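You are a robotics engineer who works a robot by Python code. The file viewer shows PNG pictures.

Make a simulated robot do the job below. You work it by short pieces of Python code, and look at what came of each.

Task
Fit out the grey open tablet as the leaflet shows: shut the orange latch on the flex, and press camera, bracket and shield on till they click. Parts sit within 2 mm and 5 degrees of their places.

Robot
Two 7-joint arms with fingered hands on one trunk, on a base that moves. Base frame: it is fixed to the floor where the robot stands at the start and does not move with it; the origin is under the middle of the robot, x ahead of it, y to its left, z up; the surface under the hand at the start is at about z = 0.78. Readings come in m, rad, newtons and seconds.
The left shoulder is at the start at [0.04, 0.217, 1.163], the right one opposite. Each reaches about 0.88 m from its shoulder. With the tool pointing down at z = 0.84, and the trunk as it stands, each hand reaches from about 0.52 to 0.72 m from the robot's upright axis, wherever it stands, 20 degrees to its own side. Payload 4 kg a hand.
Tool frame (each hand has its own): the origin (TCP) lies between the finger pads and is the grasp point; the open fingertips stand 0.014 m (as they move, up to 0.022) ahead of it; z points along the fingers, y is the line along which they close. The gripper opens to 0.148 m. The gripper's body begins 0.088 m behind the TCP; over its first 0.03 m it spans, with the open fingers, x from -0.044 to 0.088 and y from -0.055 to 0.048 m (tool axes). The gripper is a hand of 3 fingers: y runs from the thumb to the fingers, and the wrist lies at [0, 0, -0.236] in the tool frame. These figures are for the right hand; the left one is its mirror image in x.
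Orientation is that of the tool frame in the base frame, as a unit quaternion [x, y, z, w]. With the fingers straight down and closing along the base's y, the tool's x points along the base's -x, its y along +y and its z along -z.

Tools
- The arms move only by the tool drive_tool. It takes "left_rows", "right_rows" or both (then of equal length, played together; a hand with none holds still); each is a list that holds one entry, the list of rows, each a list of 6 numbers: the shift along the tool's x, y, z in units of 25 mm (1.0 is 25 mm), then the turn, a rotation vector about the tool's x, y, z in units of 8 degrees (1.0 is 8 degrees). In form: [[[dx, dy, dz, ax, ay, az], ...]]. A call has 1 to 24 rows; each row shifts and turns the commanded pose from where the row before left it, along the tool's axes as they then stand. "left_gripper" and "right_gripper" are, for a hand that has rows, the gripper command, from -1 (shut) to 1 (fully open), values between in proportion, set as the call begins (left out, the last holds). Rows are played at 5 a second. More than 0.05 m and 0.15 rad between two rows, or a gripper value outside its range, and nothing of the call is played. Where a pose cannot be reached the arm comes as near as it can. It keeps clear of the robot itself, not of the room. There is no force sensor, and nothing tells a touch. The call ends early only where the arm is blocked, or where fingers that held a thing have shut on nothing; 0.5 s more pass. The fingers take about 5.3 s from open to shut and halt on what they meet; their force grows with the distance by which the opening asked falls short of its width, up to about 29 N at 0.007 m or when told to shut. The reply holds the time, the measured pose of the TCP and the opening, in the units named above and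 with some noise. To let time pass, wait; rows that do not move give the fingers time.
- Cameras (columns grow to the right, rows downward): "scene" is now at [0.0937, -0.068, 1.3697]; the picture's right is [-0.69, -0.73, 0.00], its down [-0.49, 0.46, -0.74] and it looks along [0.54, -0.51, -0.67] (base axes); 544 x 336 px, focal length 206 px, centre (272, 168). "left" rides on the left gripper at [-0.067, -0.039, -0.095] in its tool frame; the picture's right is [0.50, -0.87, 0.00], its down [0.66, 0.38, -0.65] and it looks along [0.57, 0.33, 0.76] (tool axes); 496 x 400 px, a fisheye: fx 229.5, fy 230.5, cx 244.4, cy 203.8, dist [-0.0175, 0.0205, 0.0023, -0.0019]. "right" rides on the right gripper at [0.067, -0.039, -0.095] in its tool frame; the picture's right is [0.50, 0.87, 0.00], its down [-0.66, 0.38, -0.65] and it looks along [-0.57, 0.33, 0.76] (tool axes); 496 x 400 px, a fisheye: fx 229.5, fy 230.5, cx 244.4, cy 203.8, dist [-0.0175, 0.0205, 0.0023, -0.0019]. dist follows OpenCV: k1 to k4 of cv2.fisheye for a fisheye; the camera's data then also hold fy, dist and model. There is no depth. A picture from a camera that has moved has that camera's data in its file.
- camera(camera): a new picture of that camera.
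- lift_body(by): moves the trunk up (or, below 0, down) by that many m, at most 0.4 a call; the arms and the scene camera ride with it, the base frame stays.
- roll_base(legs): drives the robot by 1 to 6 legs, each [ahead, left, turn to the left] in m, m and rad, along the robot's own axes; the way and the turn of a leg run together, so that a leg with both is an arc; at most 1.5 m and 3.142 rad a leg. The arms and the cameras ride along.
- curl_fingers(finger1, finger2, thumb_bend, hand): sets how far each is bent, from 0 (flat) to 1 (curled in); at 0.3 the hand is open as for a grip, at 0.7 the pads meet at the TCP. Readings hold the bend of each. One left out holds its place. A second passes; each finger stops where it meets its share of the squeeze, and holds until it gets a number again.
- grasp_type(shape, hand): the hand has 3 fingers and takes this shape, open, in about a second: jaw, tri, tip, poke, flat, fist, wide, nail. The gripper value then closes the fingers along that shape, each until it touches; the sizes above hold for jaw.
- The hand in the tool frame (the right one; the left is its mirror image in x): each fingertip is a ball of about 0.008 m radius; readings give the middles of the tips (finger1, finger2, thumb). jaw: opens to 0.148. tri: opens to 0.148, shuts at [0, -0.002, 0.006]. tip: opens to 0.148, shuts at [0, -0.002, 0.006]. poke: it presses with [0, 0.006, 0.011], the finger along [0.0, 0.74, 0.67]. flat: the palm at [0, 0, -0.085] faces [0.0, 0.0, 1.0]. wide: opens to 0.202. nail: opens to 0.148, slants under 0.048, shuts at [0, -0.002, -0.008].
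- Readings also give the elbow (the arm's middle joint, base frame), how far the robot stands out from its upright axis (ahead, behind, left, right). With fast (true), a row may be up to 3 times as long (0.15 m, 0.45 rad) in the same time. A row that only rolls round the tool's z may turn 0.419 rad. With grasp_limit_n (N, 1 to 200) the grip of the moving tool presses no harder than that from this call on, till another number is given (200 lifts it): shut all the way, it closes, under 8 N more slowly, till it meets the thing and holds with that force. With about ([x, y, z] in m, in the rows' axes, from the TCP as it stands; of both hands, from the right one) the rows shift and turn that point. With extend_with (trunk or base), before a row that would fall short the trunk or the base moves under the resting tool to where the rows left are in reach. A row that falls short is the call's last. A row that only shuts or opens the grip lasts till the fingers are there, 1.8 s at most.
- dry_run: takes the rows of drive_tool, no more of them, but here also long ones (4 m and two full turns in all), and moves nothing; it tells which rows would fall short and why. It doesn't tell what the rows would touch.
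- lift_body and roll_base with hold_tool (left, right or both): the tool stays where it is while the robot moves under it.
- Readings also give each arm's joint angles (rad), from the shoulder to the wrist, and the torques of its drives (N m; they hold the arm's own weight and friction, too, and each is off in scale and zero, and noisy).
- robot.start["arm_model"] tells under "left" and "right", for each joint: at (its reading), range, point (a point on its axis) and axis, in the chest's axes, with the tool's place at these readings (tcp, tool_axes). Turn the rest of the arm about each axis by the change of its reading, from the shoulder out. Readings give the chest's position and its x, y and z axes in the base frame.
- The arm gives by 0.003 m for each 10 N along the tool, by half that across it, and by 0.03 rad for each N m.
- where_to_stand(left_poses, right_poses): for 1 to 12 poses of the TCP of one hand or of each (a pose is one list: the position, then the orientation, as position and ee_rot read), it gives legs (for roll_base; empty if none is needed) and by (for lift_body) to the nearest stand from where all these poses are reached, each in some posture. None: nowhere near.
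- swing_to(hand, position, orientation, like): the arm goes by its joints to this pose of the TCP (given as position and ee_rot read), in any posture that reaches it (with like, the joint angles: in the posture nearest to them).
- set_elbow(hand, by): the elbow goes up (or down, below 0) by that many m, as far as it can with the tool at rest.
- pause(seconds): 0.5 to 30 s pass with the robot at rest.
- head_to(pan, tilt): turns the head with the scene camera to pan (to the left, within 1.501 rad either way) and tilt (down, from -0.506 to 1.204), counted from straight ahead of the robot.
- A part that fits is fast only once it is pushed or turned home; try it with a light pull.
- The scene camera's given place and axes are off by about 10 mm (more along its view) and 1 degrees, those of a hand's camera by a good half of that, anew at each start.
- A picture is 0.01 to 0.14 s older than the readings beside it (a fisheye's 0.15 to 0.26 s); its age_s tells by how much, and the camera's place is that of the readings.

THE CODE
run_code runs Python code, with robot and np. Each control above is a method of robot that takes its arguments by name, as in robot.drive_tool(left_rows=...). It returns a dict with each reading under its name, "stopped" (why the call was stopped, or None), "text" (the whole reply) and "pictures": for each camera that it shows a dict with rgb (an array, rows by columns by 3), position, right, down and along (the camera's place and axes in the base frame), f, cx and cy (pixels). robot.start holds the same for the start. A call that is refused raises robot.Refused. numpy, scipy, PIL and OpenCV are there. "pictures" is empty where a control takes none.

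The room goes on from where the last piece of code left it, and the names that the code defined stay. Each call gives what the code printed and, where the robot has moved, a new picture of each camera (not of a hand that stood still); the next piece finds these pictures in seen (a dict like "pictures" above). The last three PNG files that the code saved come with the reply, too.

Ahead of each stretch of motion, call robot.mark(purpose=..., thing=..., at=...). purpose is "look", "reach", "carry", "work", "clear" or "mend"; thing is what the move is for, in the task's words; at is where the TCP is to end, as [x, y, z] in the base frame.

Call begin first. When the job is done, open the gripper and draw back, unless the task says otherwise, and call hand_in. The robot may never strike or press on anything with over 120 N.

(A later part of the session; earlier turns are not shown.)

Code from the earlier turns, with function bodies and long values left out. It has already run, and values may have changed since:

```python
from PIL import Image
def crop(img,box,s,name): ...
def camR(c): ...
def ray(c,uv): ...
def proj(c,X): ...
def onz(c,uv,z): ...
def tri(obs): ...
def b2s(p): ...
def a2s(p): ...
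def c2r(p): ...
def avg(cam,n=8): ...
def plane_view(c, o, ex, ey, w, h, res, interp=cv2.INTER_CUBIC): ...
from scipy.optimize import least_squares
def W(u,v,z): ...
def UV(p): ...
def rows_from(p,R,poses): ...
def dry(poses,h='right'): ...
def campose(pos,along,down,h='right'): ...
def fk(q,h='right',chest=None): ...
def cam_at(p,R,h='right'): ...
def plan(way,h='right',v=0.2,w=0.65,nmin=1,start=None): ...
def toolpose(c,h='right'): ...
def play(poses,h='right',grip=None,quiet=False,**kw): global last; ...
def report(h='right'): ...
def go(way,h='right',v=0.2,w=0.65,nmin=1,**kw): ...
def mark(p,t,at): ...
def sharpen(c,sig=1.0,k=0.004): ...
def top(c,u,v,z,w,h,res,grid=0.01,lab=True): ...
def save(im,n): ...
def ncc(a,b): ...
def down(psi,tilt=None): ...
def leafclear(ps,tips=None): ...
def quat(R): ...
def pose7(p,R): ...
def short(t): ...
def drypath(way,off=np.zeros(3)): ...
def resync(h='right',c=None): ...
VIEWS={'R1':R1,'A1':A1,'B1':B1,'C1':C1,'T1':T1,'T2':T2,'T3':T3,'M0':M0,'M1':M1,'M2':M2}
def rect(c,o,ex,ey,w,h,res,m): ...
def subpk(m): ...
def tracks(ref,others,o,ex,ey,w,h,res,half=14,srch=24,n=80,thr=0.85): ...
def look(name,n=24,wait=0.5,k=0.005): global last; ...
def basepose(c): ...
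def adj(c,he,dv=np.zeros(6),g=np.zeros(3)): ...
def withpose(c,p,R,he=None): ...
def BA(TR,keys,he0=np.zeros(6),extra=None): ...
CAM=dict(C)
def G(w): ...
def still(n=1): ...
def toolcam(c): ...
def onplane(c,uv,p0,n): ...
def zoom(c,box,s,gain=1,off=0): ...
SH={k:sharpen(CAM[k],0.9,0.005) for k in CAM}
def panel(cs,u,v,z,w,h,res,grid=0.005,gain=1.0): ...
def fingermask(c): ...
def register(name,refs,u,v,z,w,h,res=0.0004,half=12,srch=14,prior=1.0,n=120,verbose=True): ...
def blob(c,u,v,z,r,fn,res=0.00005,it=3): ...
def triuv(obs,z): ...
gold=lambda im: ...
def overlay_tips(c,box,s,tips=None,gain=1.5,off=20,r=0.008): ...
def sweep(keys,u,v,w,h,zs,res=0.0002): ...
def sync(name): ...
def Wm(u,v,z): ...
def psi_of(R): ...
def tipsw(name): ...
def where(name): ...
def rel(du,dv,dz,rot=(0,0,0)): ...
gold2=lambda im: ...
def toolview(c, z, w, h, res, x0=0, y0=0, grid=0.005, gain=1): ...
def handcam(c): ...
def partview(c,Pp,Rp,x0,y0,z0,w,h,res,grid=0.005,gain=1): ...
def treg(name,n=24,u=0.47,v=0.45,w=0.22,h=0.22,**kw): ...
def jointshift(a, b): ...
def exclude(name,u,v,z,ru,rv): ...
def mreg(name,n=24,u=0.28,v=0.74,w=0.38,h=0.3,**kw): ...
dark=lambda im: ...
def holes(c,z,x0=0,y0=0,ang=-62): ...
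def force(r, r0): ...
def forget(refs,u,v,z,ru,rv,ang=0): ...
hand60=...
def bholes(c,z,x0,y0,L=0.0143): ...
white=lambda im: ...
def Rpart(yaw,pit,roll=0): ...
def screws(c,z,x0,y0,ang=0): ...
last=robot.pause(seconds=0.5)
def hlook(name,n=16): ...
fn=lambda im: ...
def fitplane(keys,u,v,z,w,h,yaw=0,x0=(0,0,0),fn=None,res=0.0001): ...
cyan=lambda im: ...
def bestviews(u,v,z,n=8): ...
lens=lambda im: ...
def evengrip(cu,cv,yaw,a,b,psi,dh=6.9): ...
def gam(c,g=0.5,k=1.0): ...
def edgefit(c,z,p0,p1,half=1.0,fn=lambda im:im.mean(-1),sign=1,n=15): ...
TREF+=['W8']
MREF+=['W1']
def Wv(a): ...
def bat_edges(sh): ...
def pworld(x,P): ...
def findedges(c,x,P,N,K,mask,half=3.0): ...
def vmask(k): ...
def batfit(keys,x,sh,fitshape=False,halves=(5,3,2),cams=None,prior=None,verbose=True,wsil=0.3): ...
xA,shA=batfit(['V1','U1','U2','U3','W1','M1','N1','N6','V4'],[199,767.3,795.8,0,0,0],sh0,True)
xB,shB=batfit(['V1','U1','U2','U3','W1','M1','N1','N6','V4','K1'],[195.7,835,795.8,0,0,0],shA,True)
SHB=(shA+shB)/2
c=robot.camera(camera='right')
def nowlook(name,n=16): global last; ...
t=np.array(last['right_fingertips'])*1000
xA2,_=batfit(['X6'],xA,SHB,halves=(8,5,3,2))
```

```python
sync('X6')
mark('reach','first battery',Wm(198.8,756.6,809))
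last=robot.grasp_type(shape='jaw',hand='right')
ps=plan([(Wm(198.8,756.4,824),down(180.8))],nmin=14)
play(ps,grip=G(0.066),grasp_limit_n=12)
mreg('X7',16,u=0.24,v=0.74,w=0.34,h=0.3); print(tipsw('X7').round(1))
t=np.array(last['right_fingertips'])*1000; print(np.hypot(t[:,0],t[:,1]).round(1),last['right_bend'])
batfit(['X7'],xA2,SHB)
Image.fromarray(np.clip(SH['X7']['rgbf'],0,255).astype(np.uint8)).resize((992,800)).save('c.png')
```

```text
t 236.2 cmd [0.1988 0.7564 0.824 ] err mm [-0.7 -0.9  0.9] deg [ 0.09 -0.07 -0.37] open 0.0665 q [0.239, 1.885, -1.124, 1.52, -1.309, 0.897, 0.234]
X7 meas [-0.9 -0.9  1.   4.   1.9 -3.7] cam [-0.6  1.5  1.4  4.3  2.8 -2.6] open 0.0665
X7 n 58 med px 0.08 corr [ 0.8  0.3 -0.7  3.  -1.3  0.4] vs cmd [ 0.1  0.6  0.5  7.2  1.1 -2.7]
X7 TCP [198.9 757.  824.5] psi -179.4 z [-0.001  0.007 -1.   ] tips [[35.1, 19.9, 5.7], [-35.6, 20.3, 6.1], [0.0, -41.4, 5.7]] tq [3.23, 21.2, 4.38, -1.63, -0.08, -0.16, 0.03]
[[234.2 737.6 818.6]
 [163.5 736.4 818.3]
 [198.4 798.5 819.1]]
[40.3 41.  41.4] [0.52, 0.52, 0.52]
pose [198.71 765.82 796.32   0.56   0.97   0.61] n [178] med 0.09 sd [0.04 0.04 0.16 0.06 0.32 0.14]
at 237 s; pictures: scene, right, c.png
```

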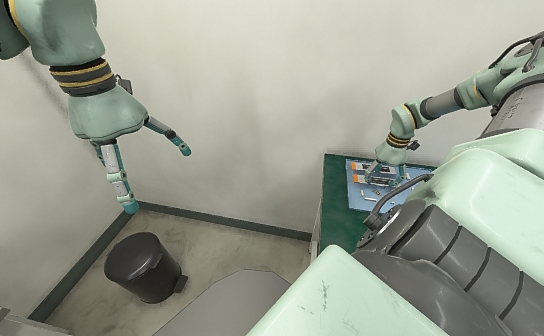

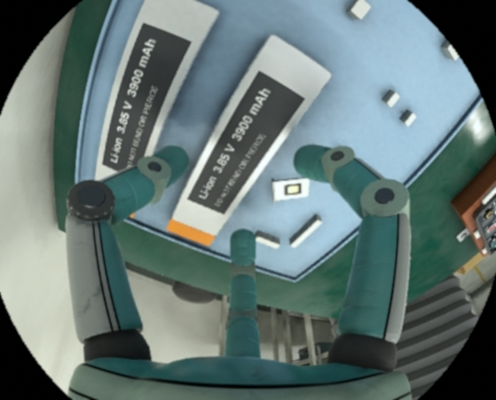

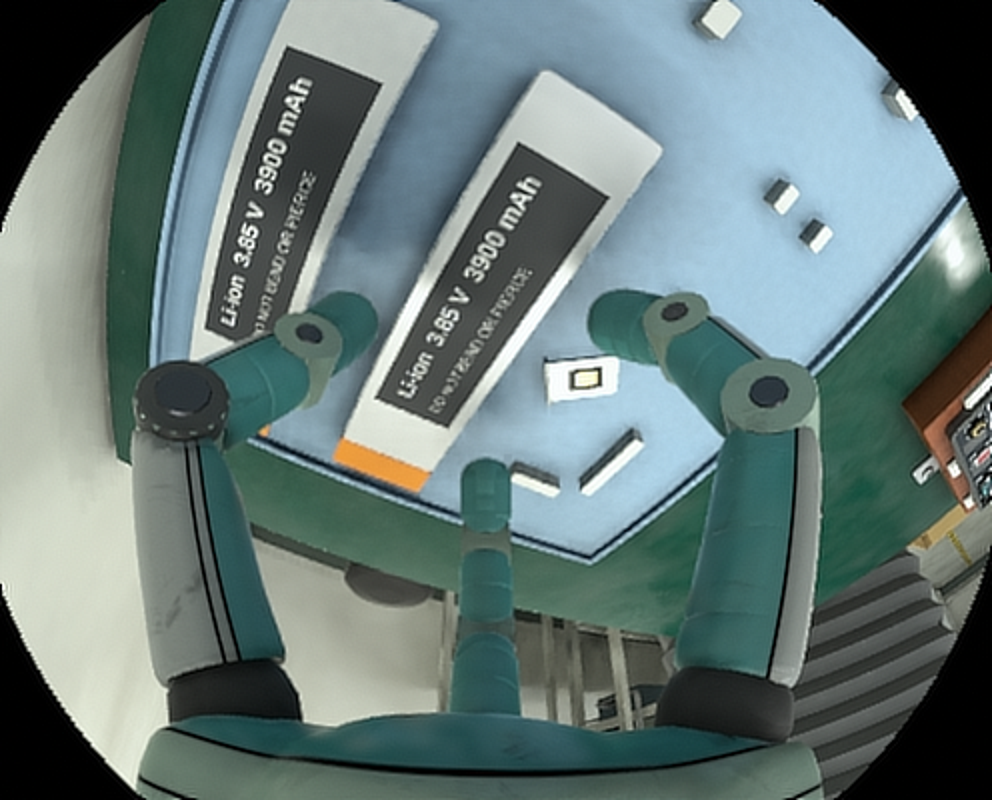

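```python
sync('X7')
go([(Wm(198.7,756.1,812),down(180.7)),(Wm(198.7,756.1,800.8),down(180.7))],v=0.04)
mreg('X8',12,u=0.24,v=0.74,w=0.34,h=0.3); tw=tipsw('X8'); print(tw.round(1))
x8,_=batfit(['X8'],xA2,SHB)
dzz=tw[:,2].mean()-795.0; print('dz',dzz)
if abs(dzz)<1.6:
    play([rel(0,0,-dzz if abs(dzz)>0.5 else 0)],grip=-1,grasp_limit_n=8)
    t=np.array(last['right_fingertips'])*1000; print(t.round(1),np.hypot(t[:,0],t[:,1]).round(1))
    mreg('X9',16,u=0.24,v=0.74,w=0.34,h=0.3); print(tipsw('X9').round(1))
    batfit(['X9'],x8,SHB)
```

```text
t 238.6 cmd [0.1987 0.7561 0.8008] err mm [ 1.4 -1.1 -0.2] deg [-0.39 -0.13  0.46] open 0.0665 q [0.225, 1.838, -1.131, 1.492, -1.318, 0.874, 0.234]
X8 meas [ 1.3 -0.9 -0.  -6.8 -2.3  8. ] cam [-0.1  1.6  2.  -7.3 -0.8  6.3] open 0.0665
X8 n 51 med px 0.07 corr [-0.2 -0.5  0.1  1.8 -0.3 -0.8] vs cmd [ 0.4 -0.2  1.1 -5.3 -1.8  6.4]
X8 TCP [199.1 755.9 801.9] psi -178.9 z [ 0.002 -0.005 -1.   ] tips [[35.1, 19.9, 5.7], [-35.6, 20.3, 6.1], [0.0, -41.4, 5.7]] tq [3.06, 20.58, 4.56, -1.98, -0.13, -0.09, -0.01]
[[234.6 736.7 796.4]
 [163.9 734.9 795.9]
 [198.4 797.3 796. ]]
pose [198.68 765.99 796.13   0.53   0.61   0.43] n [168] med 0.08 sd [0.04 0.04 0.13 0.06 0.24 0.11] 
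dz 1.1093932596626246
t 239.8 cmd [0.1987 0.7561 0.7997] err mm [ 0.9 -1.2  0.7] deg [-0.23 -0.11  0.3 ] open 0.0538 q [0.225, 1.834, -1.133, 1.491, -1.318, 0.871, 0.236]
[[ 29.5  17.1   5.5]
 [-28.3  16.9   5.7]
 [  0.  -36.    5.5]] [34.1 33.  36. ]
X9 meas [ 1.  -1.3  0.6 -8.4 -1.   8. ] cam [-0.7  0.8  0.7 -7.2 -0.2  6.8] open 0.0531
X9 n 52 med px 0.07 corr [ 0.3 -0.6  0.   1.1 -0.6 -0.6] vs cmd [ 0.4 -0.9  0.6 -6.7 -1.2  6.8]
X9 TCP [199.1 755.2 800.3] psi -178.9 z [ 0.001 -0.007 -1.   ] tips [[27.2, 15.7, 5.1], [-25.2, 13.9, 6.6], [-0.5, -36.8, 6.0]] tq [2.94, 20.53, 4.2, -2.29, -0.16, -0.09, 0.04]
[[226.6 740.  795.4]
 [174.2 740.8 793.8]
 [197.9 792.  794.1]]
pose [198.98 766.03 796.25   0.41   0.34   0.43] n [128] med 0.05 sd [0.04 0.06 0.13 0.08 0.25 0.11]
at 240 s; pictures: scene, right
```

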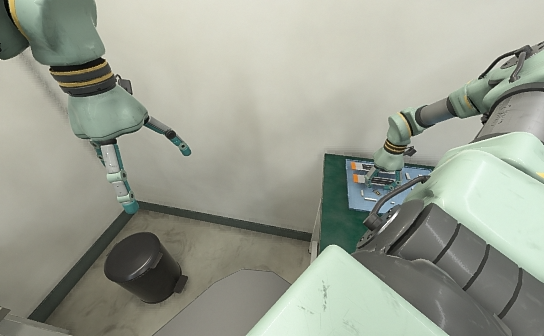

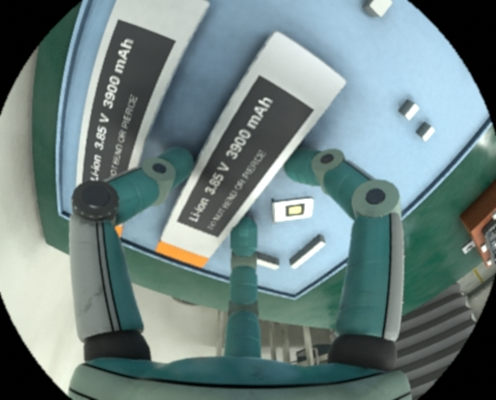

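```python
sync('X9')
mark('carry','first battery',Wm(403.9,378.5,824))
play([rel(0,0,5),rel(0,0,12)])
def inhand(name,x0,psi=180,verbose=True):
    c=hand60(CAM[name],psi); return batfit([name],x0,SHB,cams=[c],verbose=verbose)[0]
h9=inhand('X9',[0,10.8,-4,-0.6,0,0])
hlook('X10'); h10=inhand('X10',h9)
Image.fromarray(np.clip(SH['X10']['rgbf'],0,255).astype(np.uint8)).resize((992,800)).save('c.png')
```

```text
t 241.3 cmd [0.1991 0.7552 0.8123] err mm [0.1 0.8 0.2] deg [-0.1   0.01  0.07] open 0.0499 q [0.229, 1.859, -1.124, 1.501, -1.311, 0.892, 0.222]
pose [ 0.05 10.83 -4.03 -0.7   0.73  0.52] n [128] med 0.06 sd [0.04 0.06 0.12 0.09 0.25 0.11] 
X10 meas [ 0.1  1.   0.3 -1.7  0.2  1.2] cam [-1.3  1.1  1.3 -0.7  2.4 -1.8] open 0.05
X10 TCP [198.5 756.3 813.1] psi -178.9 z [-0.    -0.008 -1.   ] tips [[21.9, 13.0, 5.8], [-21.2, 12.7, 5.1], [0.0, -38.3, 5.9]] tq [3.05, 20.97, 4.32, -1.9, -0.2, -0.15, 0.03]
pose [ 0.26 12.16 -4.01 -0.07 -1.1   1.03] n [127] med 0.06 sd [0.04 0.06 0.13 0.09 0.29 0.12]
at 242 s; pictures: scene, right, c.png
```

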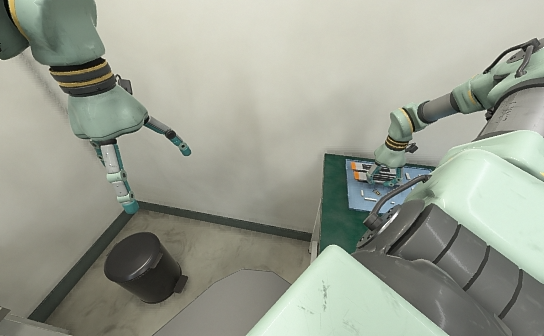

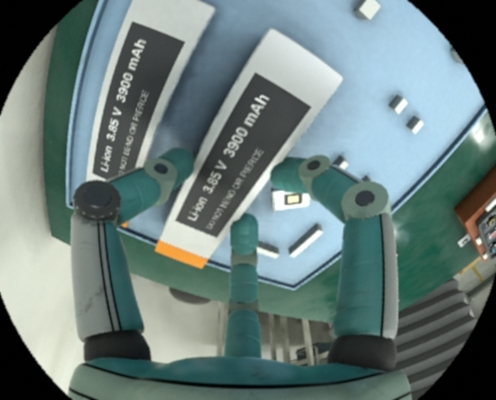

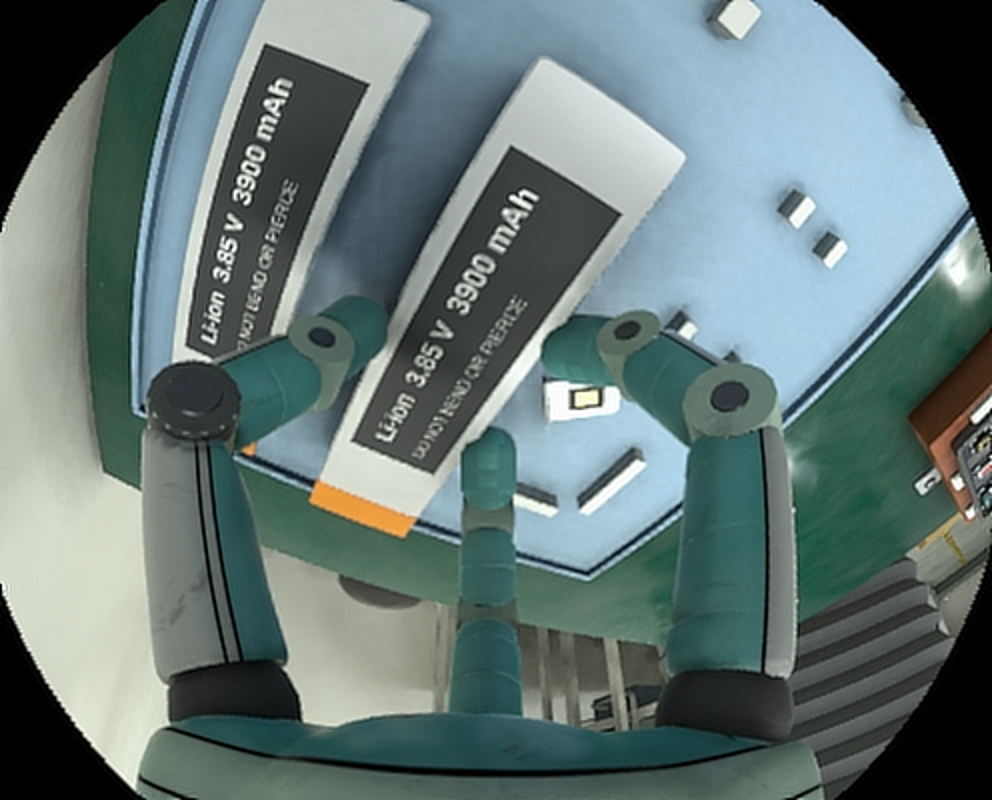

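```python
mark('carry','first battery',Wm(404.2,430,823))
ps=plan([(Wm(205,745,836),down(180.7)),(Wm(395,445,845),down(179.8)),(Wm(404,429,832),down(179.7))],v=0.2)
print(len(ps),short(dry(ps)))
play(ps)
treg('Y1',16,u=0.42,v=0.445,w=0.3,h=0.2); print(tipsw('Y1').round(1))
h11=inhand('Y1',h10+[0,2,0,0,0,0])
def toworld(name,h,psi=180):
    c=CAM[name]; Rr=c['tR']*down(psi).inv(); p=c['tp']+Rr.apply(Wm(*h[:3])); Rp=Rr*Rpart(*h[3:6])
    a=least_squares(lambda a:(Rpart(*a).inv()*Rp).as_rotvec(),[0,0,0]).x; return np.r_[UV(p)*1000,a]
print(toworld('Y1',h11).round(2))
Image.fromarray(np.clip(SH['Y1']['rgbf'],0,255).astype(np.uint8)).resize((992,800)).save('c.png')
save(panel(['V5','V9'],0.404,0.474,0.8093,0.06,0.04,0.0001,gain=1.4),'a')
```

```text
12 every row is in reach
t 245.3 cmd [0.404 0.429 0.832] err mm [ 0.  -0.5 -1.5] deg [ 0.09 -0.07 -0.01] open 0.05 q [0.803, 2.457, -2.353, 2.068, -1.241, 0.246, -0.087]
Y1 meas [ 0.1 -0.4 -1.7  1.6 -1.2 -0.1] cam [-0.9  1.3 -1.4  3.6  1.5 -0.6] open 0.05
Y1 n 66 med px 0.09 corr [-0.5 -1.2 -0.4  1.2  1.7  0. ] vs cmd [-0.9 -0.7 -1.9  3.8  1.8 -0.4]
Y1 TCP [403.1 428.3 830.1] psi 179.7 z [-0.002  0.004 -1.   ] tips [[21.9, 13.0, 5.8], [-21.2, 12.7, 5.1], [0.0, -38.3, 5.9]] tq [-8.89, 10.23, 1.38, -0.31, -0.15, -0.12, 0.04]
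[[425.  415.2 824.2]
 [381.9 415.7 825. ]
 [403.3 466.6 824.3]]
pose [ 0.36 12.33 -3.95  0.09 -1.12  0.92] n [128] med 0.08 sd [0.04 0.06 0.12 0.09 0.27 0.11] 
[403.56 440.61 826.16  -0.23  -0.9    1.03]
at 246 s; pictures: scene, right, c.png, a.png
```

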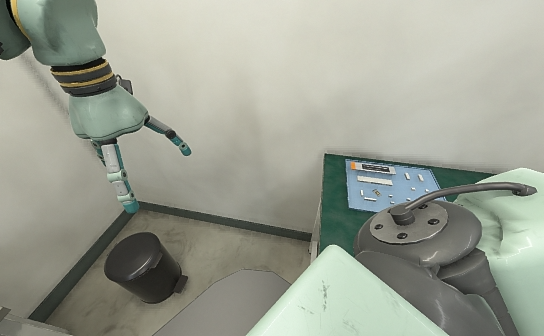

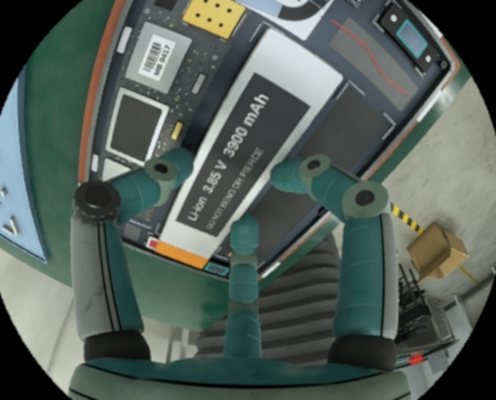

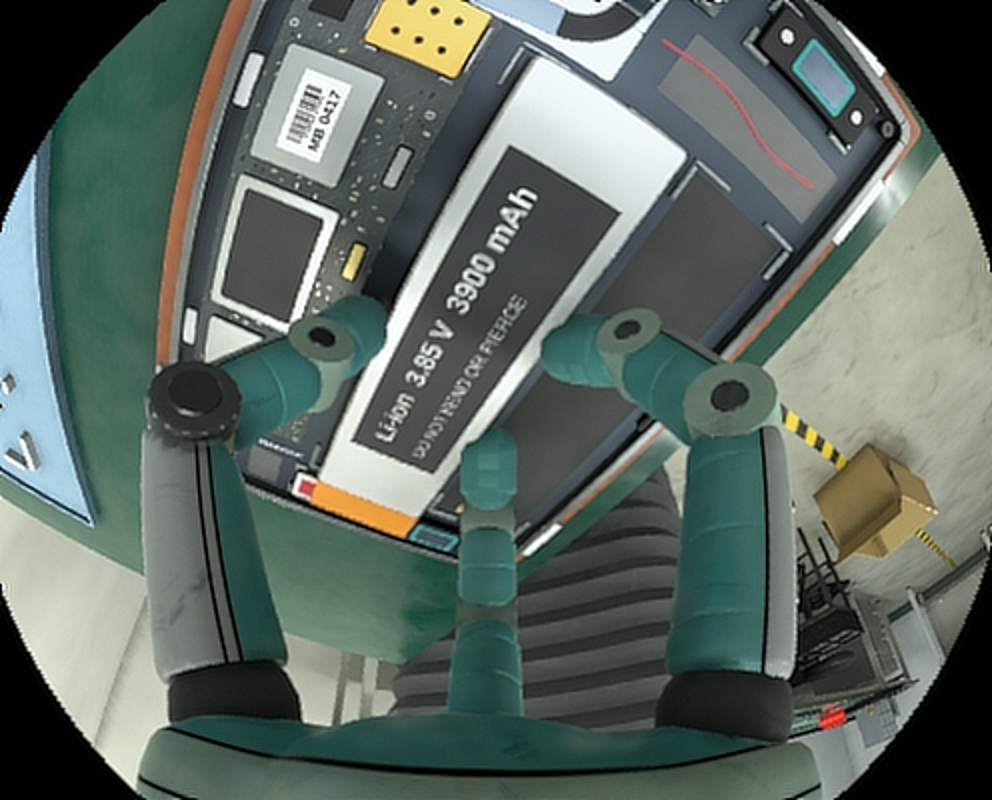

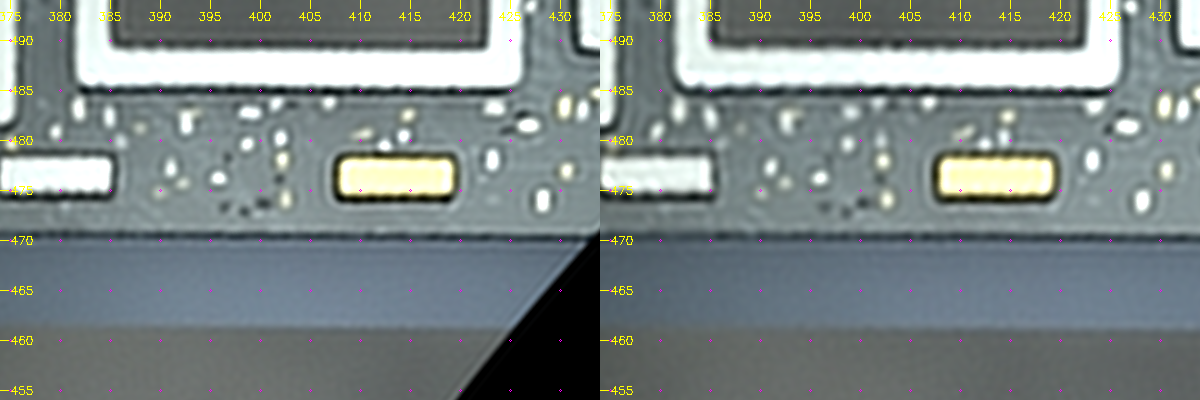

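```python
save(np.vstack([overlay_tips(SH[k],np.array([130,120,340,280]),6,gain=1.3,off=0) for k in ['X8','Y1']]),'a')
print(last['right_bend'])
for k in ['X8','X9','X10']: print(k,VIEWS[k]['rd']['right_bend'])
```

```text
[0.61, 0.61, 0.54]
X8 [0.52, 0.52, 0.52]
X9 [0.58, 0.58, 0.54]
X10 [0.61, 0.61, 0.54]
at 246 s; pictures: a.png
```

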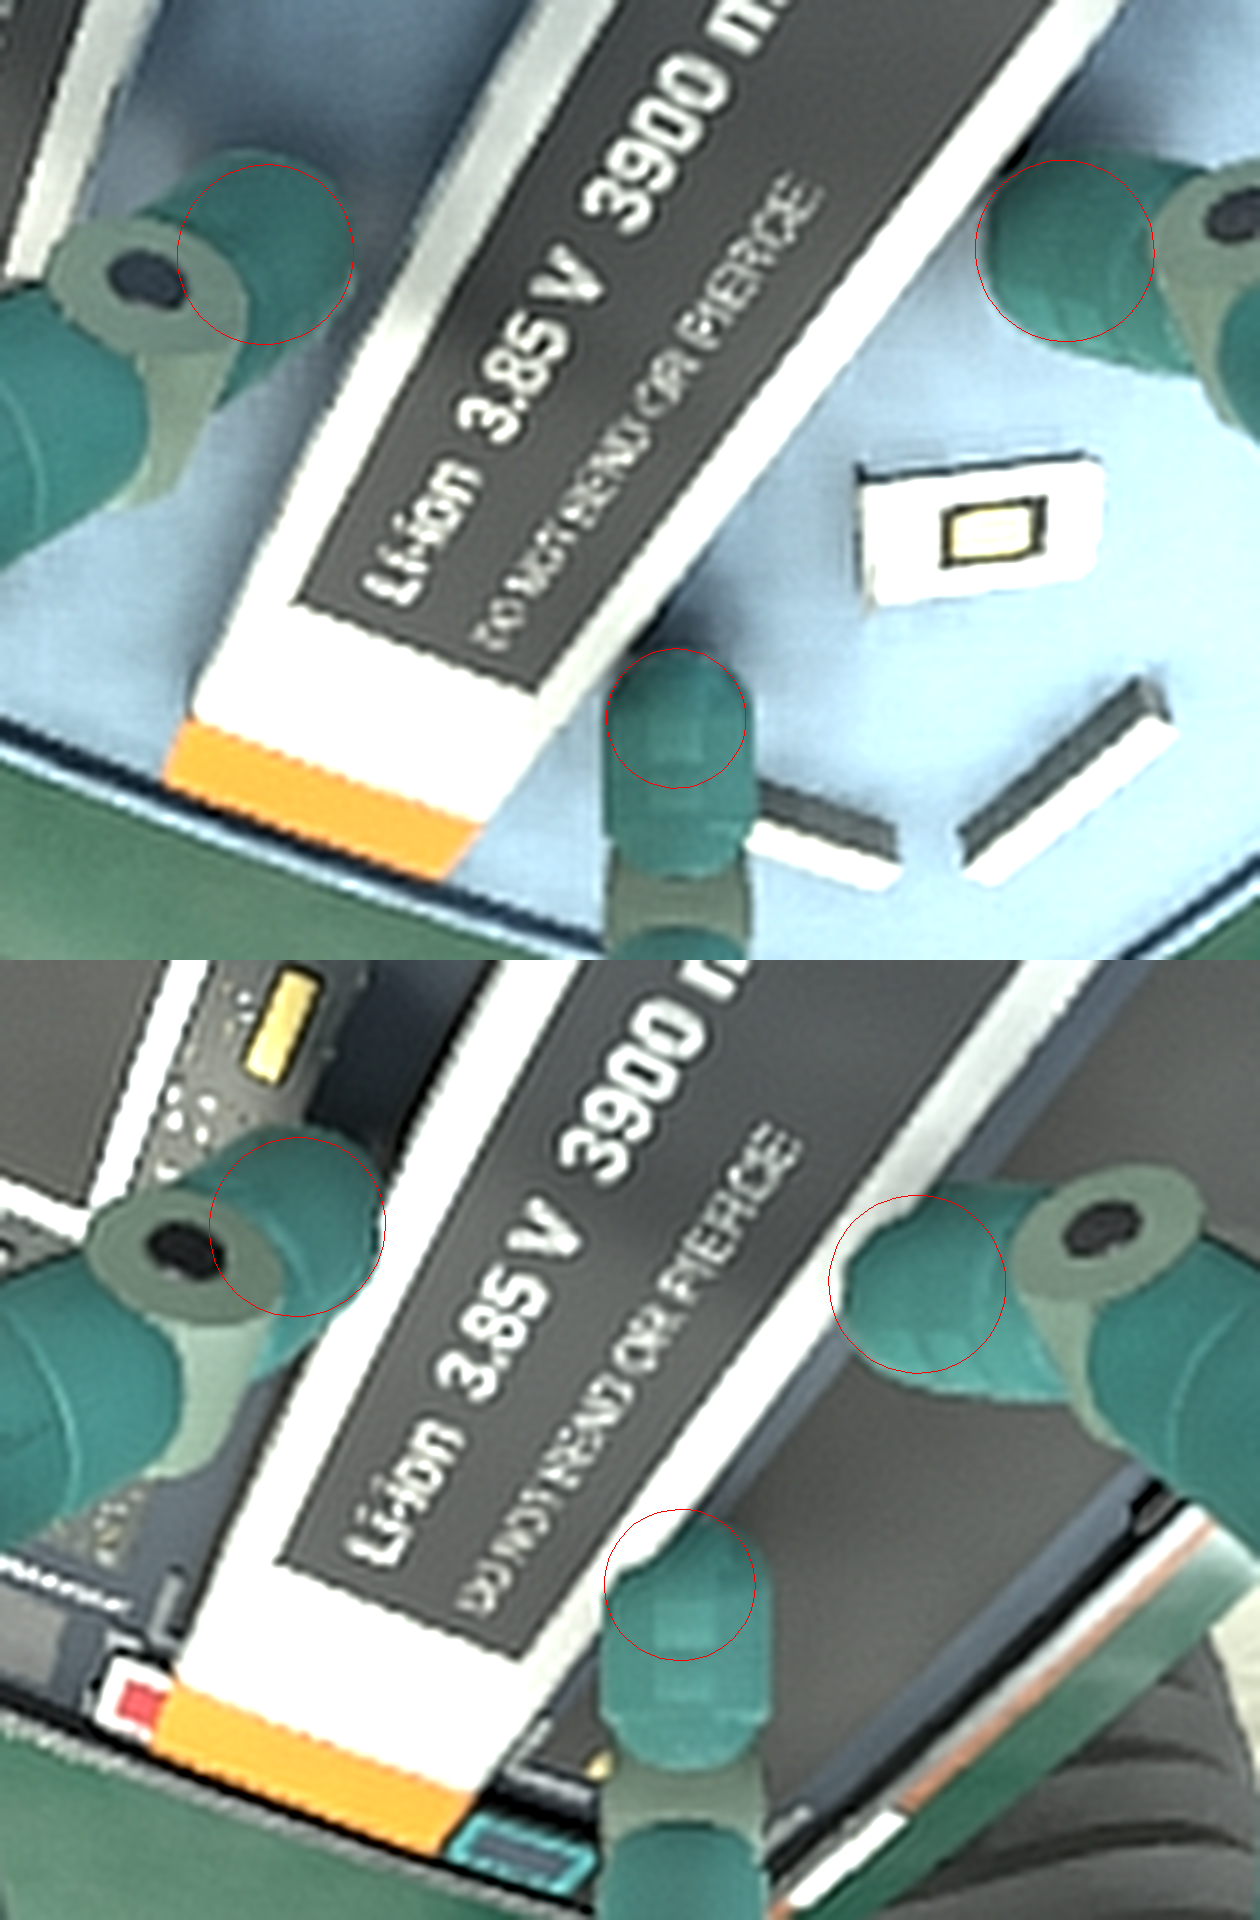

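```python
def forpart(h,x,psi=180):
    Rr=Rpart(*x[3:6])*Rpart(*h[3:6]).inv(); return Wm(*x[:3])-Rr.apply(Wm(*h[:3])),Rr*down(psi)
sync('Y1')
tgt=forpart(h11,[404.45,443.05,818.6,-0.33,0.9,0.45]); print(UV(tgt[0])*1000)
go([tgt],v=0.02,nmin=3,grasp_limit_n=3.5)
treg('Y2',16,u=0.42,v=0.445,w=0.3,h=0.2); print(tipsw('Y2').round(1))
h12=inhand('Y2',h11); print(toworld('Y2',h12).round(2))
```

```text
[403.9677 430.5944 822.1141]
t 247.0 cmd [0.404  0.4306 0.8221] err mm [ 0.6 -0.6 -0.1] deg [-0.26  0.12 -0.46] open 0.0515 q [0.799, 2.428, -2.391, 2.066, -1.244, 0.157, -0.028]
Y2 meas [ 0.8 -0.3 -0.1 -4.5  2.1 -8. ] cam [-1.2  2.3 -0.  -3.7  5.2 -7.3] open 0.0511
Y2 n 66 med px 0.09 corr [ 0.7 -1.1  0.3 -0.5  1.6  0.9] vs cmd [ 0.5 -0.1  0.3 -4.6  5.3 -6.7]
Y2 TCP [404.4 430.5 822.4] psi 179.2 z [ 0.003  0.03  -1.   ] tips [[23.7, 14.1, 5.3], [-23.1, 13.5, 5.5], [0.0, -38.3, 5.9]] tq [-9.42, 10.68, 1.16, -0.44, -0.12, -0.16, 0.04]
[[428.  416.2 816.7]
 [381.2 417.5 816.4]
 [405.  469.  817.6]]
pose [-0.05 11.63 -4.39 -0.67 -0.13  0.84] n [132] med 0.07 sd [0.04 0.06 0.12 0.08 0.25 0.11] 
[404.58 442.26 818.34  -1.47   1.62   0.69]
at 247 s; pictures: scene, right
```

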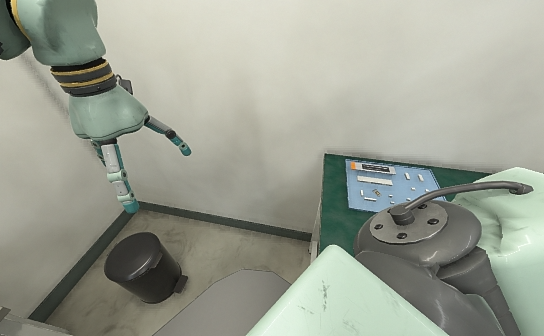

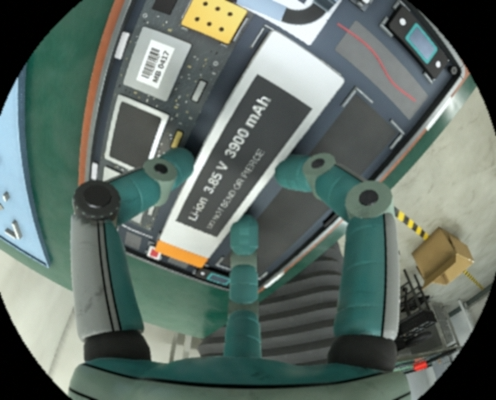

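```python
sync('Y2')
tgt=forpart(h12,[404.45,442.25,817.6,-0.4,1.6,0.45]); print(UV(tgt[0])*1000)
play([tgt])
treg('Y3',16,u=0.42,v=0.445,w=0.3,h=0.2); print(tipsw('Y3').round(1))
h13=inhand('Y3',h12); print(toworld('Y3',h13).round(2))
save(np.hstack([panel(['Y3'],0.478,0.4427,z,0.04,0.06,0.0001,gain=1.1) for z in (0.817,0.8097)]+[panel(['Y3'],0.328,0.4427,z,0.04,0.06,0.0001,gain=1.1) for z in (0.817,)]),'a')
```

```text
[404.5189 430.4957 821.6403]
t 248.0 cmd [0.4045 0.4305 0.8216] err mm [ 0.2 -0.  -0. ] deg [-0.08 -0.46 -0.  ] open 0.0511 q [0.777, 2.407, -2.396, 2.07, -1.251, 0.122, -0.009]
Y3 meas [ 0.1 -0.1 -0.  -0.1 -6.5 -0.1] cam [-1.7  2.5  1.5  0.2 -3.4 -2.6] open 0.0511
Y3 n 68 med px 0.09 corr [ 0.6 -1.  -0.4  0.2  0.9  0. ] vs cmd [-0.2  0.1  0.3  0.3 -4.  -1.3]
Y3 TCP [404.4 430.6 821.9] psi -179.8 z [ 0.011  0.03  -0.999] tips [[23.7, 14.1, 5.3], [-23.1, 13.5, 5.5], [0.0, -38.3, 5.9]] tq [-8.99, 10.07, 1.44, -0.16, -0.07, -0.2, 0.02]
[[428.2 416.8 816.5]
 [381.4 417.2 815.8]
 [404.3 469.1 817.2]]
pose [ 0.02 11.69 -4.35 -0.76 -0.12  1.12] n [134] med 0.07 sd [0.04 0.05 0.12 0.07 0.26 0.1 ] 
[404.39 442.46 817.92  -0.56   1.64   0.5 ]
at 248 s; pictures: scene, a.png
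```

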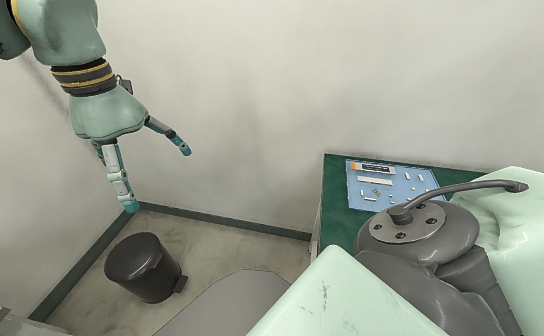

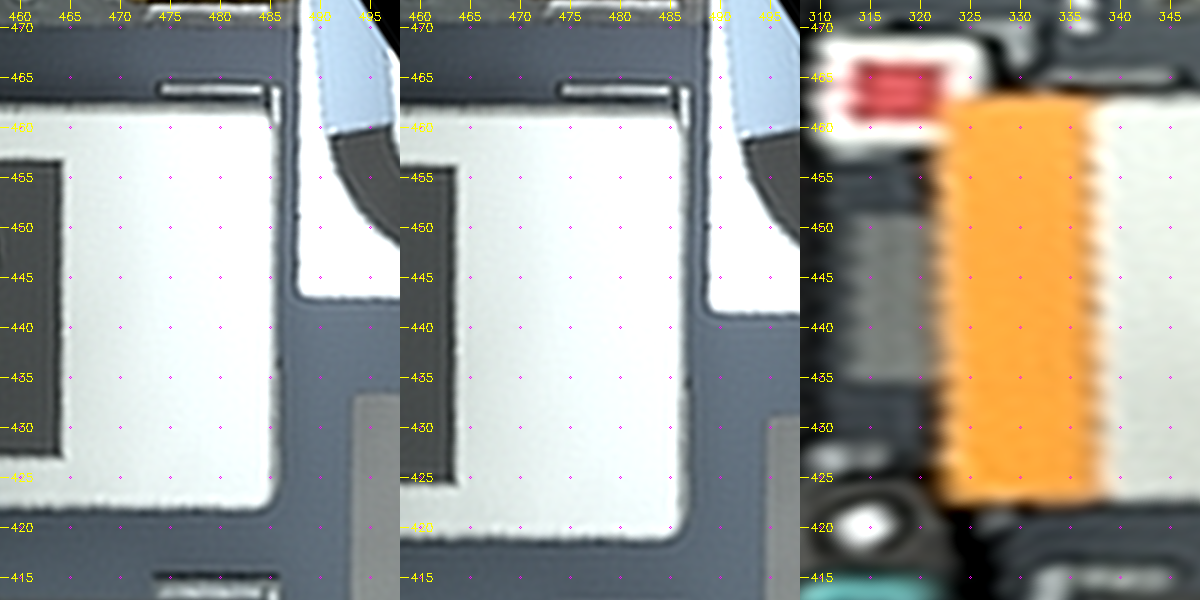

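```python
play([rel(0,-0.3,-0.3,(0,0,0.2))])
mark('clear','first battery',Wm(404.4,430.3,835))
last=robot.curl_fingers(thumb_bend=0.50,hand='right'); print(last['right_bend'],(np.array(last['right_fingertips'])*1000).round(1))
treg('Y4',16,u=0.42,v=0.445,w=0.3,h=0.2); print(tipsw('Y4').round(1))
xF,_=batfit(['Y4'],[404.3,443,813,-0.3,0,0.4],SHB,halves=(8,5,3,2))
save(np.hstack([panel(['Y4'],0.478,0.4427,z,0.04,0.06,0.0001,gain=1.1) for z in (0.8117,0.8097)]+[panel(['Y4'],0.328,0.4427,z,0.04,0.06,0.0001,gain=1.1) for z in (0.8117,)]),'a')
```

```text
t 248.8 cmd [0.4045 0.4302 0.8213] err mm [0.1 0.2 0.3] deg [-0.01 -0.38  0.12] open 0.0511 q [0.782, 2.41, -2.393, 2.07, -1.255, 0.131, -0.019]
[0.59, 0.6, 0.5] [[ 26.5  12.8   5.2]
 [-24.   11.7   5.1]
 [ -0.2 -46.1   5.8]]
Y4 meas [ 0.1  0.3  0.3  1.1 -5.1  4.9] cam [-0.5  0.9  1.   0.6 -4.6  4. ] open 0.0484
Y4 n 72 med px 0.09 corr [ 0.   0.  -0.  -2.2  0.6 -0.2] vs cmd [-0.2  0.6  0.6 -1.4 -4.2  4.2]
Y4 TCP [404.3 430.8 821.9] psi -179.3 z [ 0.011  0.029 -1.   ] tips [[26.5, 12.8, 5.2], [-24.0, 11.7, 5.1], [-0.3, -44.3, 6.3]] tq [-8.44, 10.85, 1.2, -0.87, -0.12, -0.2, 0.03]
[[431.  418.5 816.7]
 [380.5 419.  816.2]
 [403.5 475.3 816.9]]
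pose [404.07 444.08 812.22   0.28   3.93   0.6 ] n [156] med 0.09 sd [0.04 0.04 0.12 0.06 0.25 0.11]
at 250 s; pictures: scene, right, a.png
```

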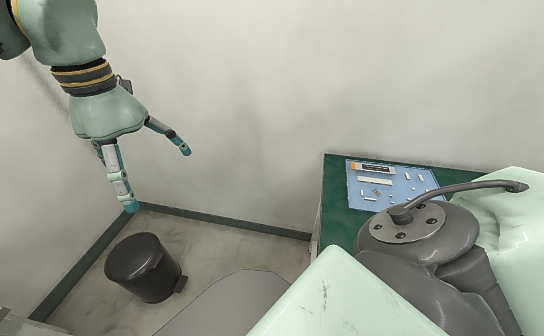

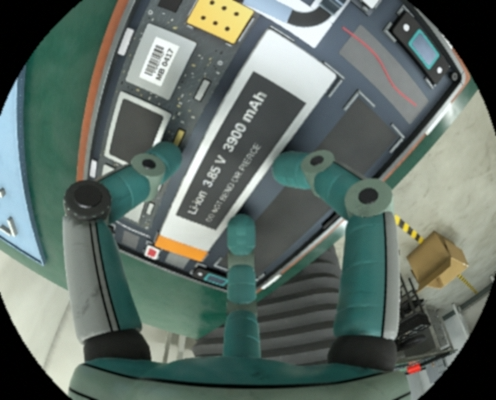

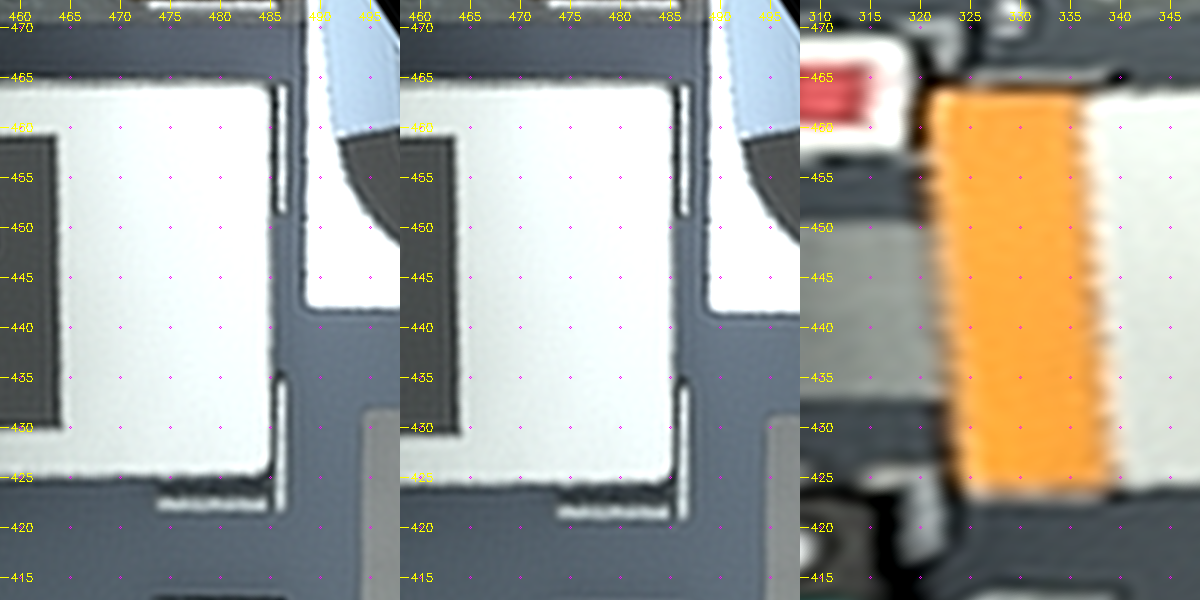

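```python
sync('Y4')
mark('mend','first battery',Wm(410,422.8,821.9))
go([rel(1,-3.5,0),rel(4,-8,0)],v=0.012,nmin=3)
treg('Y5',16,u=0.42,v=0.445,w=0.3,h=0.2); print(tipsw('Y5').round(1))
xF,_=batfit(['Y5'],[404.3,443,812,-0.3,1,0.4],SHB,halves=(8,5,3,2))
save(np.hstack([panel(['Y5'],0.478,0.4427,z,0.04,0.06,0.0001,gain=1.1) for z in (0.8105,)]+[panel(['Y5'],0.328,0.4427,z,0.04,0.06,0.0001,gain=1.1) for z in (0.8105,)]),'a')
```

```text
t 251.8 cmd [0.4083 0.4228 0.8219] err mm [ 0.1 -0.  -0.4] deg [-0.02 -0.07 -0.12] open 0.0489 q [0.799, 2.429, -2.416, 2.07, -1.262, 0.134, -0.04]
Y5 meas [ 0.1 -0.  -0.4 -0.3 -1.1 -2.2] cam [-2.3  1.2 -0.4  0.2 -0.7 -1.8] open 0.0479
Y5 n 66 med px 0.09 corr [ 0.6 -1.   0.3  0.6  2.1  1.6] vs cmd [-0.5 -0.4 -0.1  0.5  1.2 -0.4]
Y5 TCP [407.8 422.4 821.9] psi -179.3 z [ 0.01   0.029 -1.   ] tips [[26.5, 12.8, 5.2], [-24.5, 11.7, 5.1], [0.7, -45.2, 5.9]] tq [-9.43, 9.67, 0.52, -0.22, -0.11, -0.11, 0.01]
[[434.5 410.1 816.5]
 [383.5 410.6 816.2]
 [408.  467.8 817.3]]
pose [404.36 442.73 811.04  -0.59   0.29   0.7 ] n [155] med 0.09 sd [0.04 0.04 0.13 0.06 0.31 0.11]
at 252 s; pictures: scene, right, a.png
```

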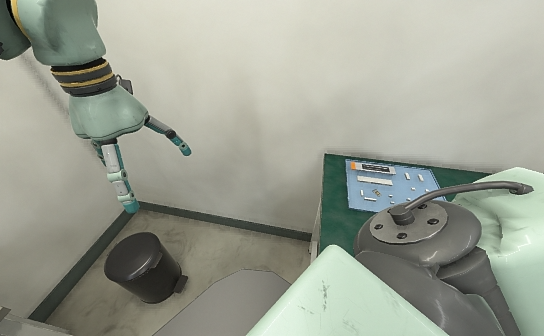

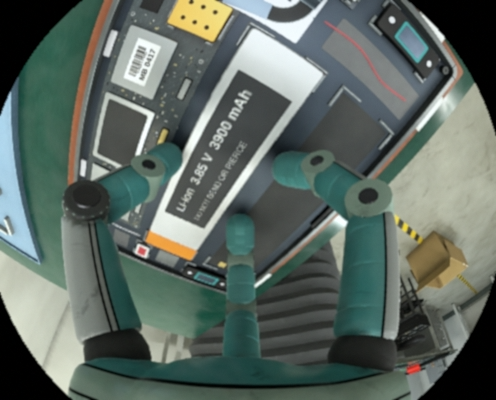

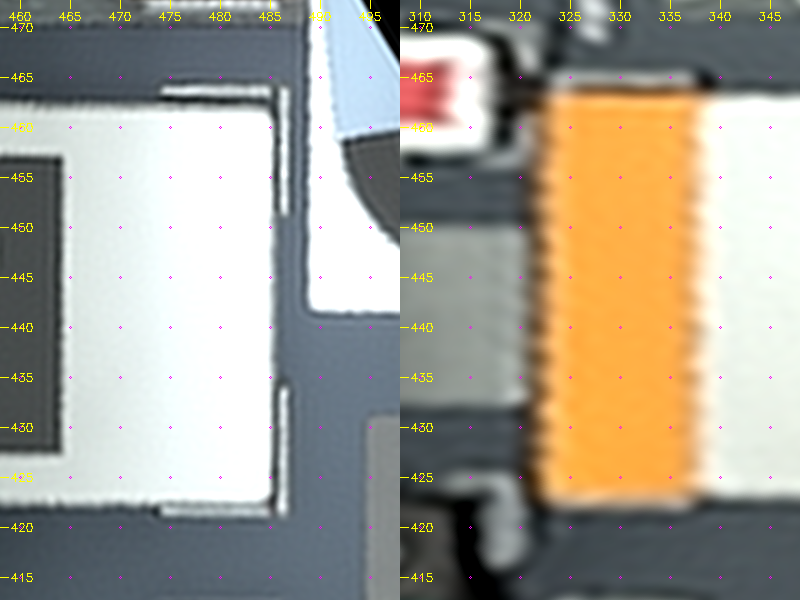

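```python
ct=toolcam(CAM['X7'])
for px in [(93,202),(67,203),(156,166)]:
    d=ray(ct,np.array([px],float))[0]; s=(0.012-ct['position'][0])/d[0]; print(px,((ct['position']+s*d)*1000).round(1))
save(np.vstack([panel([k],0.22,0.88,0.780,0.36,0.12,0.0004,0.02) for k in ['X7','X6','N1']]),'a')
save(panel(['V5'],0.404,0.368,0.8128,0.12,0.04,0.0001,gain=1.2),'b')
```

```text
(93, 202) [ 12.  -59.7 -50.6]
(67, 203) [ 12.  -67.1 -55.4]
(156, 166) [ 12.  -46.7 -20. ]
at 252 s; pictures: a.png, b.png
```

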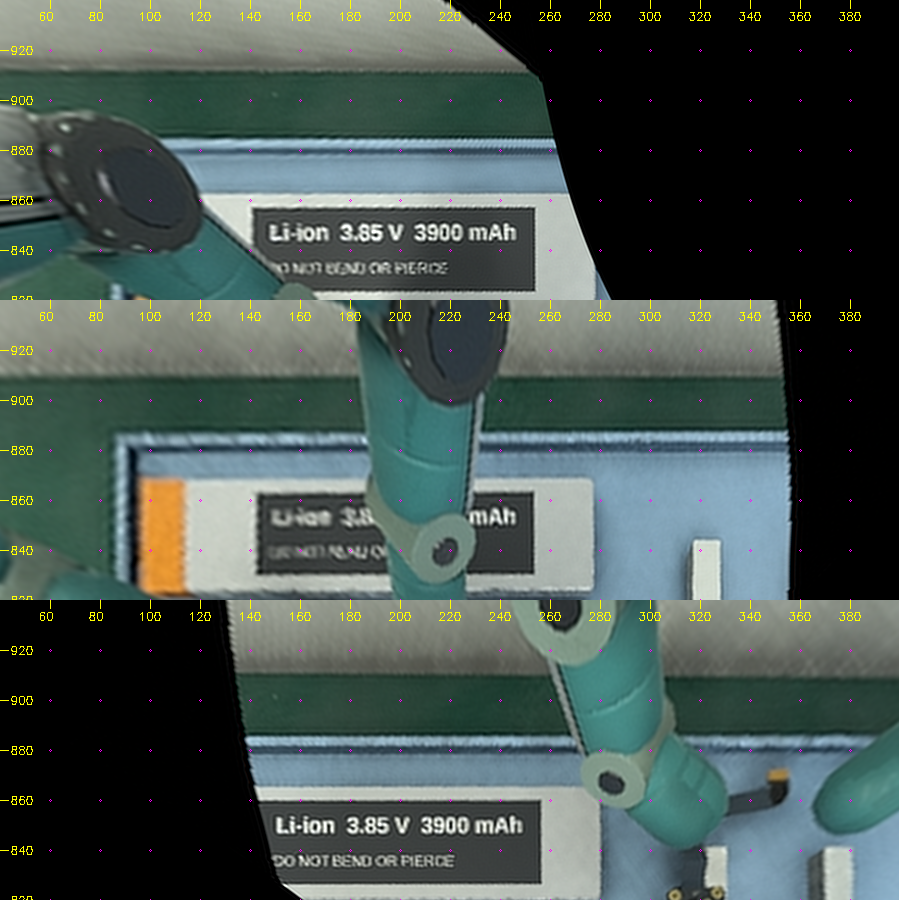

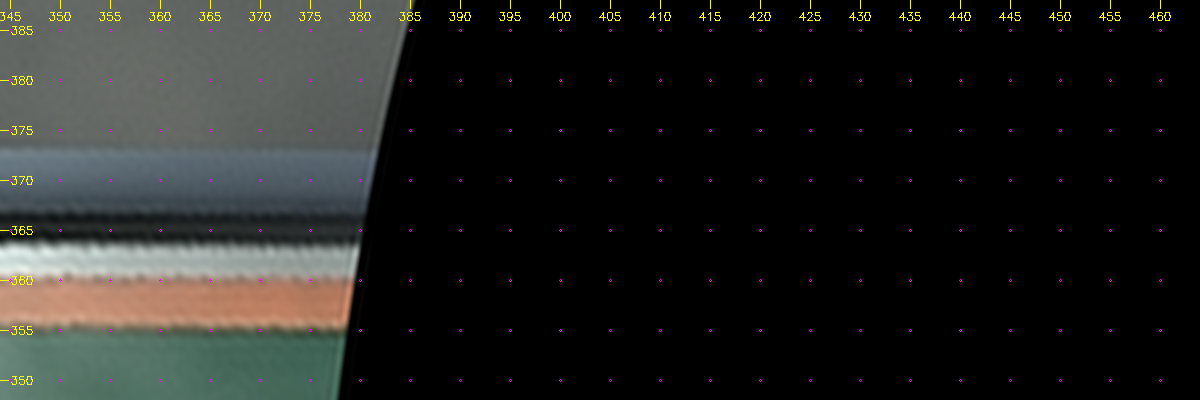

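```python
sync('Y5'); forget(TREF,404.3,442.8,810.5,80,19.5); TREF+=['Y5']
forget(['X7'],199,766,795,86,26); MREF+=['X7']
mark('reach','second battery',Wm(195.5,825.3,800.7))
ps=plan([rel(0,1.5,10),(Wm(395,450,848),down(180)),(Wm(202,808,842),down(180)),(Wm(195.5,825.3,818),down(180))],v=0.22)
print(len(ps),short(dry(ps)))
play(ps,grip=G(0.0625),grasp_limit_n=7)
mreg('Y6',16,u=0.24,v=0.76,w=0.34,h=0.3); print(tipsw('Y6').round(1))
x6,_=batfit(['Y6'],xB,SHB)
```

```text
13 every row is in reach
t 255.4 cmd [0.1955 0.8253 0.818 ] err mm [0.2 1.4 0.6] deg [ 0.11 -0.23  0.18] open 0.0631 q [0.187, 1.682, -0.836, 1.134, -1.496, 1.229, 0.016]
Y6 meas [ 0.3  1.9  0.1  1.9 -4.   3.1] cam [-0.1  3.7  1.2  2.9 -1.   1.7] open 0.0631
Y6 n 55 med px 0.06 corr [ 0.4 -0.6  0.3 -0.3 -0.6 -2.2] vs cmd [ 0.5  2.1  0.9  2.1 -3.1  0.2]
Y6 TCP [196.  827.4 818.9] psi -180.0 z [ 0.003  0.002 -1.   ] tips [[33.2, 19.3, 5.6], [-34.0, 19.9, 5.7], [0.1, -38.9, 5.6]] tq [4.92, 22.4, 4.88, -1.4, -0.04, -0.21, 0.13]
[[229.2 808.2 813.4]
 [162.  807.6 813.1]
 [196.1 866.4 813.4]]
pose [195.74 835.76 796.4   -0.33   0.58   0.62] n [167] med 0.09 sd [0.05 0.05 0.15 0.07 0.31 0.13]
at 256 s; pictures: scene, right
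```

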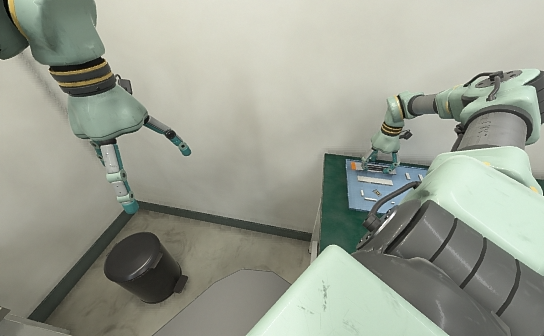

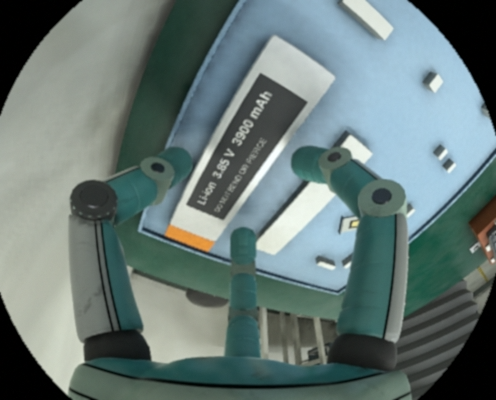

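```python
sync('Y6')
go([(Wm(195.5,825.9,810),down(179.8)),(Wm(195.5,825.9,800.7),down(179.8))],v=0.04)
mreg('Y7',12,u=0.24,v=0.76,w=0.34,h=0.3); print(tipsw('Y7').round(1))
h7=inhand('Y7',[0,9.7,-4.5,0,0,0])
dzz=-h7[2]-4.5; print(dzz)
if abs(dzz)<1.6:
    play([rel(0,0,-dzz if abs(dzz)>0.4 else 0)],grip=-1,grasp_limit_n=7)
    hlook('Y8'); h8=inhand('Y8',h7)
```

```text
t 257.5 cmd [0.1955 0.8259 0.8007] err mm [ 1.4 -1.8 -0.3] deg [ 0.18 -0.14  0.38] open 0.0631 q [0.176, 1.653, -0.843, 1.121, -1.496, 1.196, 0.028]
Y7 meas [ 1.6 -1.8 -0.3  1.9 -4.1  6.5] cam [ 0.5 -0.   0.2  1.5 -2.2  4.4] open 0.0631
Y7 n 29 med px 0.15 corr [-0.8 -0.1 -0.  -0.1  1.4 -0.5] vs cmd [ 0.2 -1.1 -0.1  1.6 -1.8  5. ]
Y7 TCP [195.7 824.8 800.6] psi -179.9 z [ 0.002  0.002 -1.   ] tips [[33.2, 19.3, 5.6], [-34.0, 19.9, 5.7], [0.1, -38.9, 5.6]] tq [4.38, 21.87, 4.88, -1.7, -0.16, -0.12, -0.06]
[[228.9 805.6 795.1]
 [161.7 804.9 794.9]
 [195.7 863.7 795.1]]
pose [ 0.11 10.35 -4.32 -0.28  0.26  0.61] n [155] med 0.07 sd [0.04 0.04 0.11 0.06 0.24 0.1 ] 
-0.1761057701968598
t 259.6 cmd [0.1955 0.8259 0.8007] err mm [ 1.5 -1.8 -0.4] deg [ 0.11 -0.23  0.38] open 0.0498 q [0.176, 1.653, -0.843, 1.121, -1.496, 1.196, 0.028]
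Y8 meas [ 1.6 -1.8 -0.4  1.9 -4.1  6.5] cam [ 0.5 -0.1  0.1  1.4 -2.6  4.5] open 0.0496
Y8 TCP [196.5 825.  800.5] psi -179.9 z [ 0.003  0.002 -1.   ] tips [[21.2, 14.0, 5.3], [-21.4, 15.0, 5.4], [0.6, -37.1, 6.5]] tq [4.39, 21.89, 4.98, -1.66, -0.03, -0.14, -0.03]
pose [ 0.48 10.73 -3.81 -0.26 -1.56  0.65] n [129] med 0.06 sd [0.04 0.06 0.12 0.07 0.26 0.11]
at 260 s; pictures: scene, right
```

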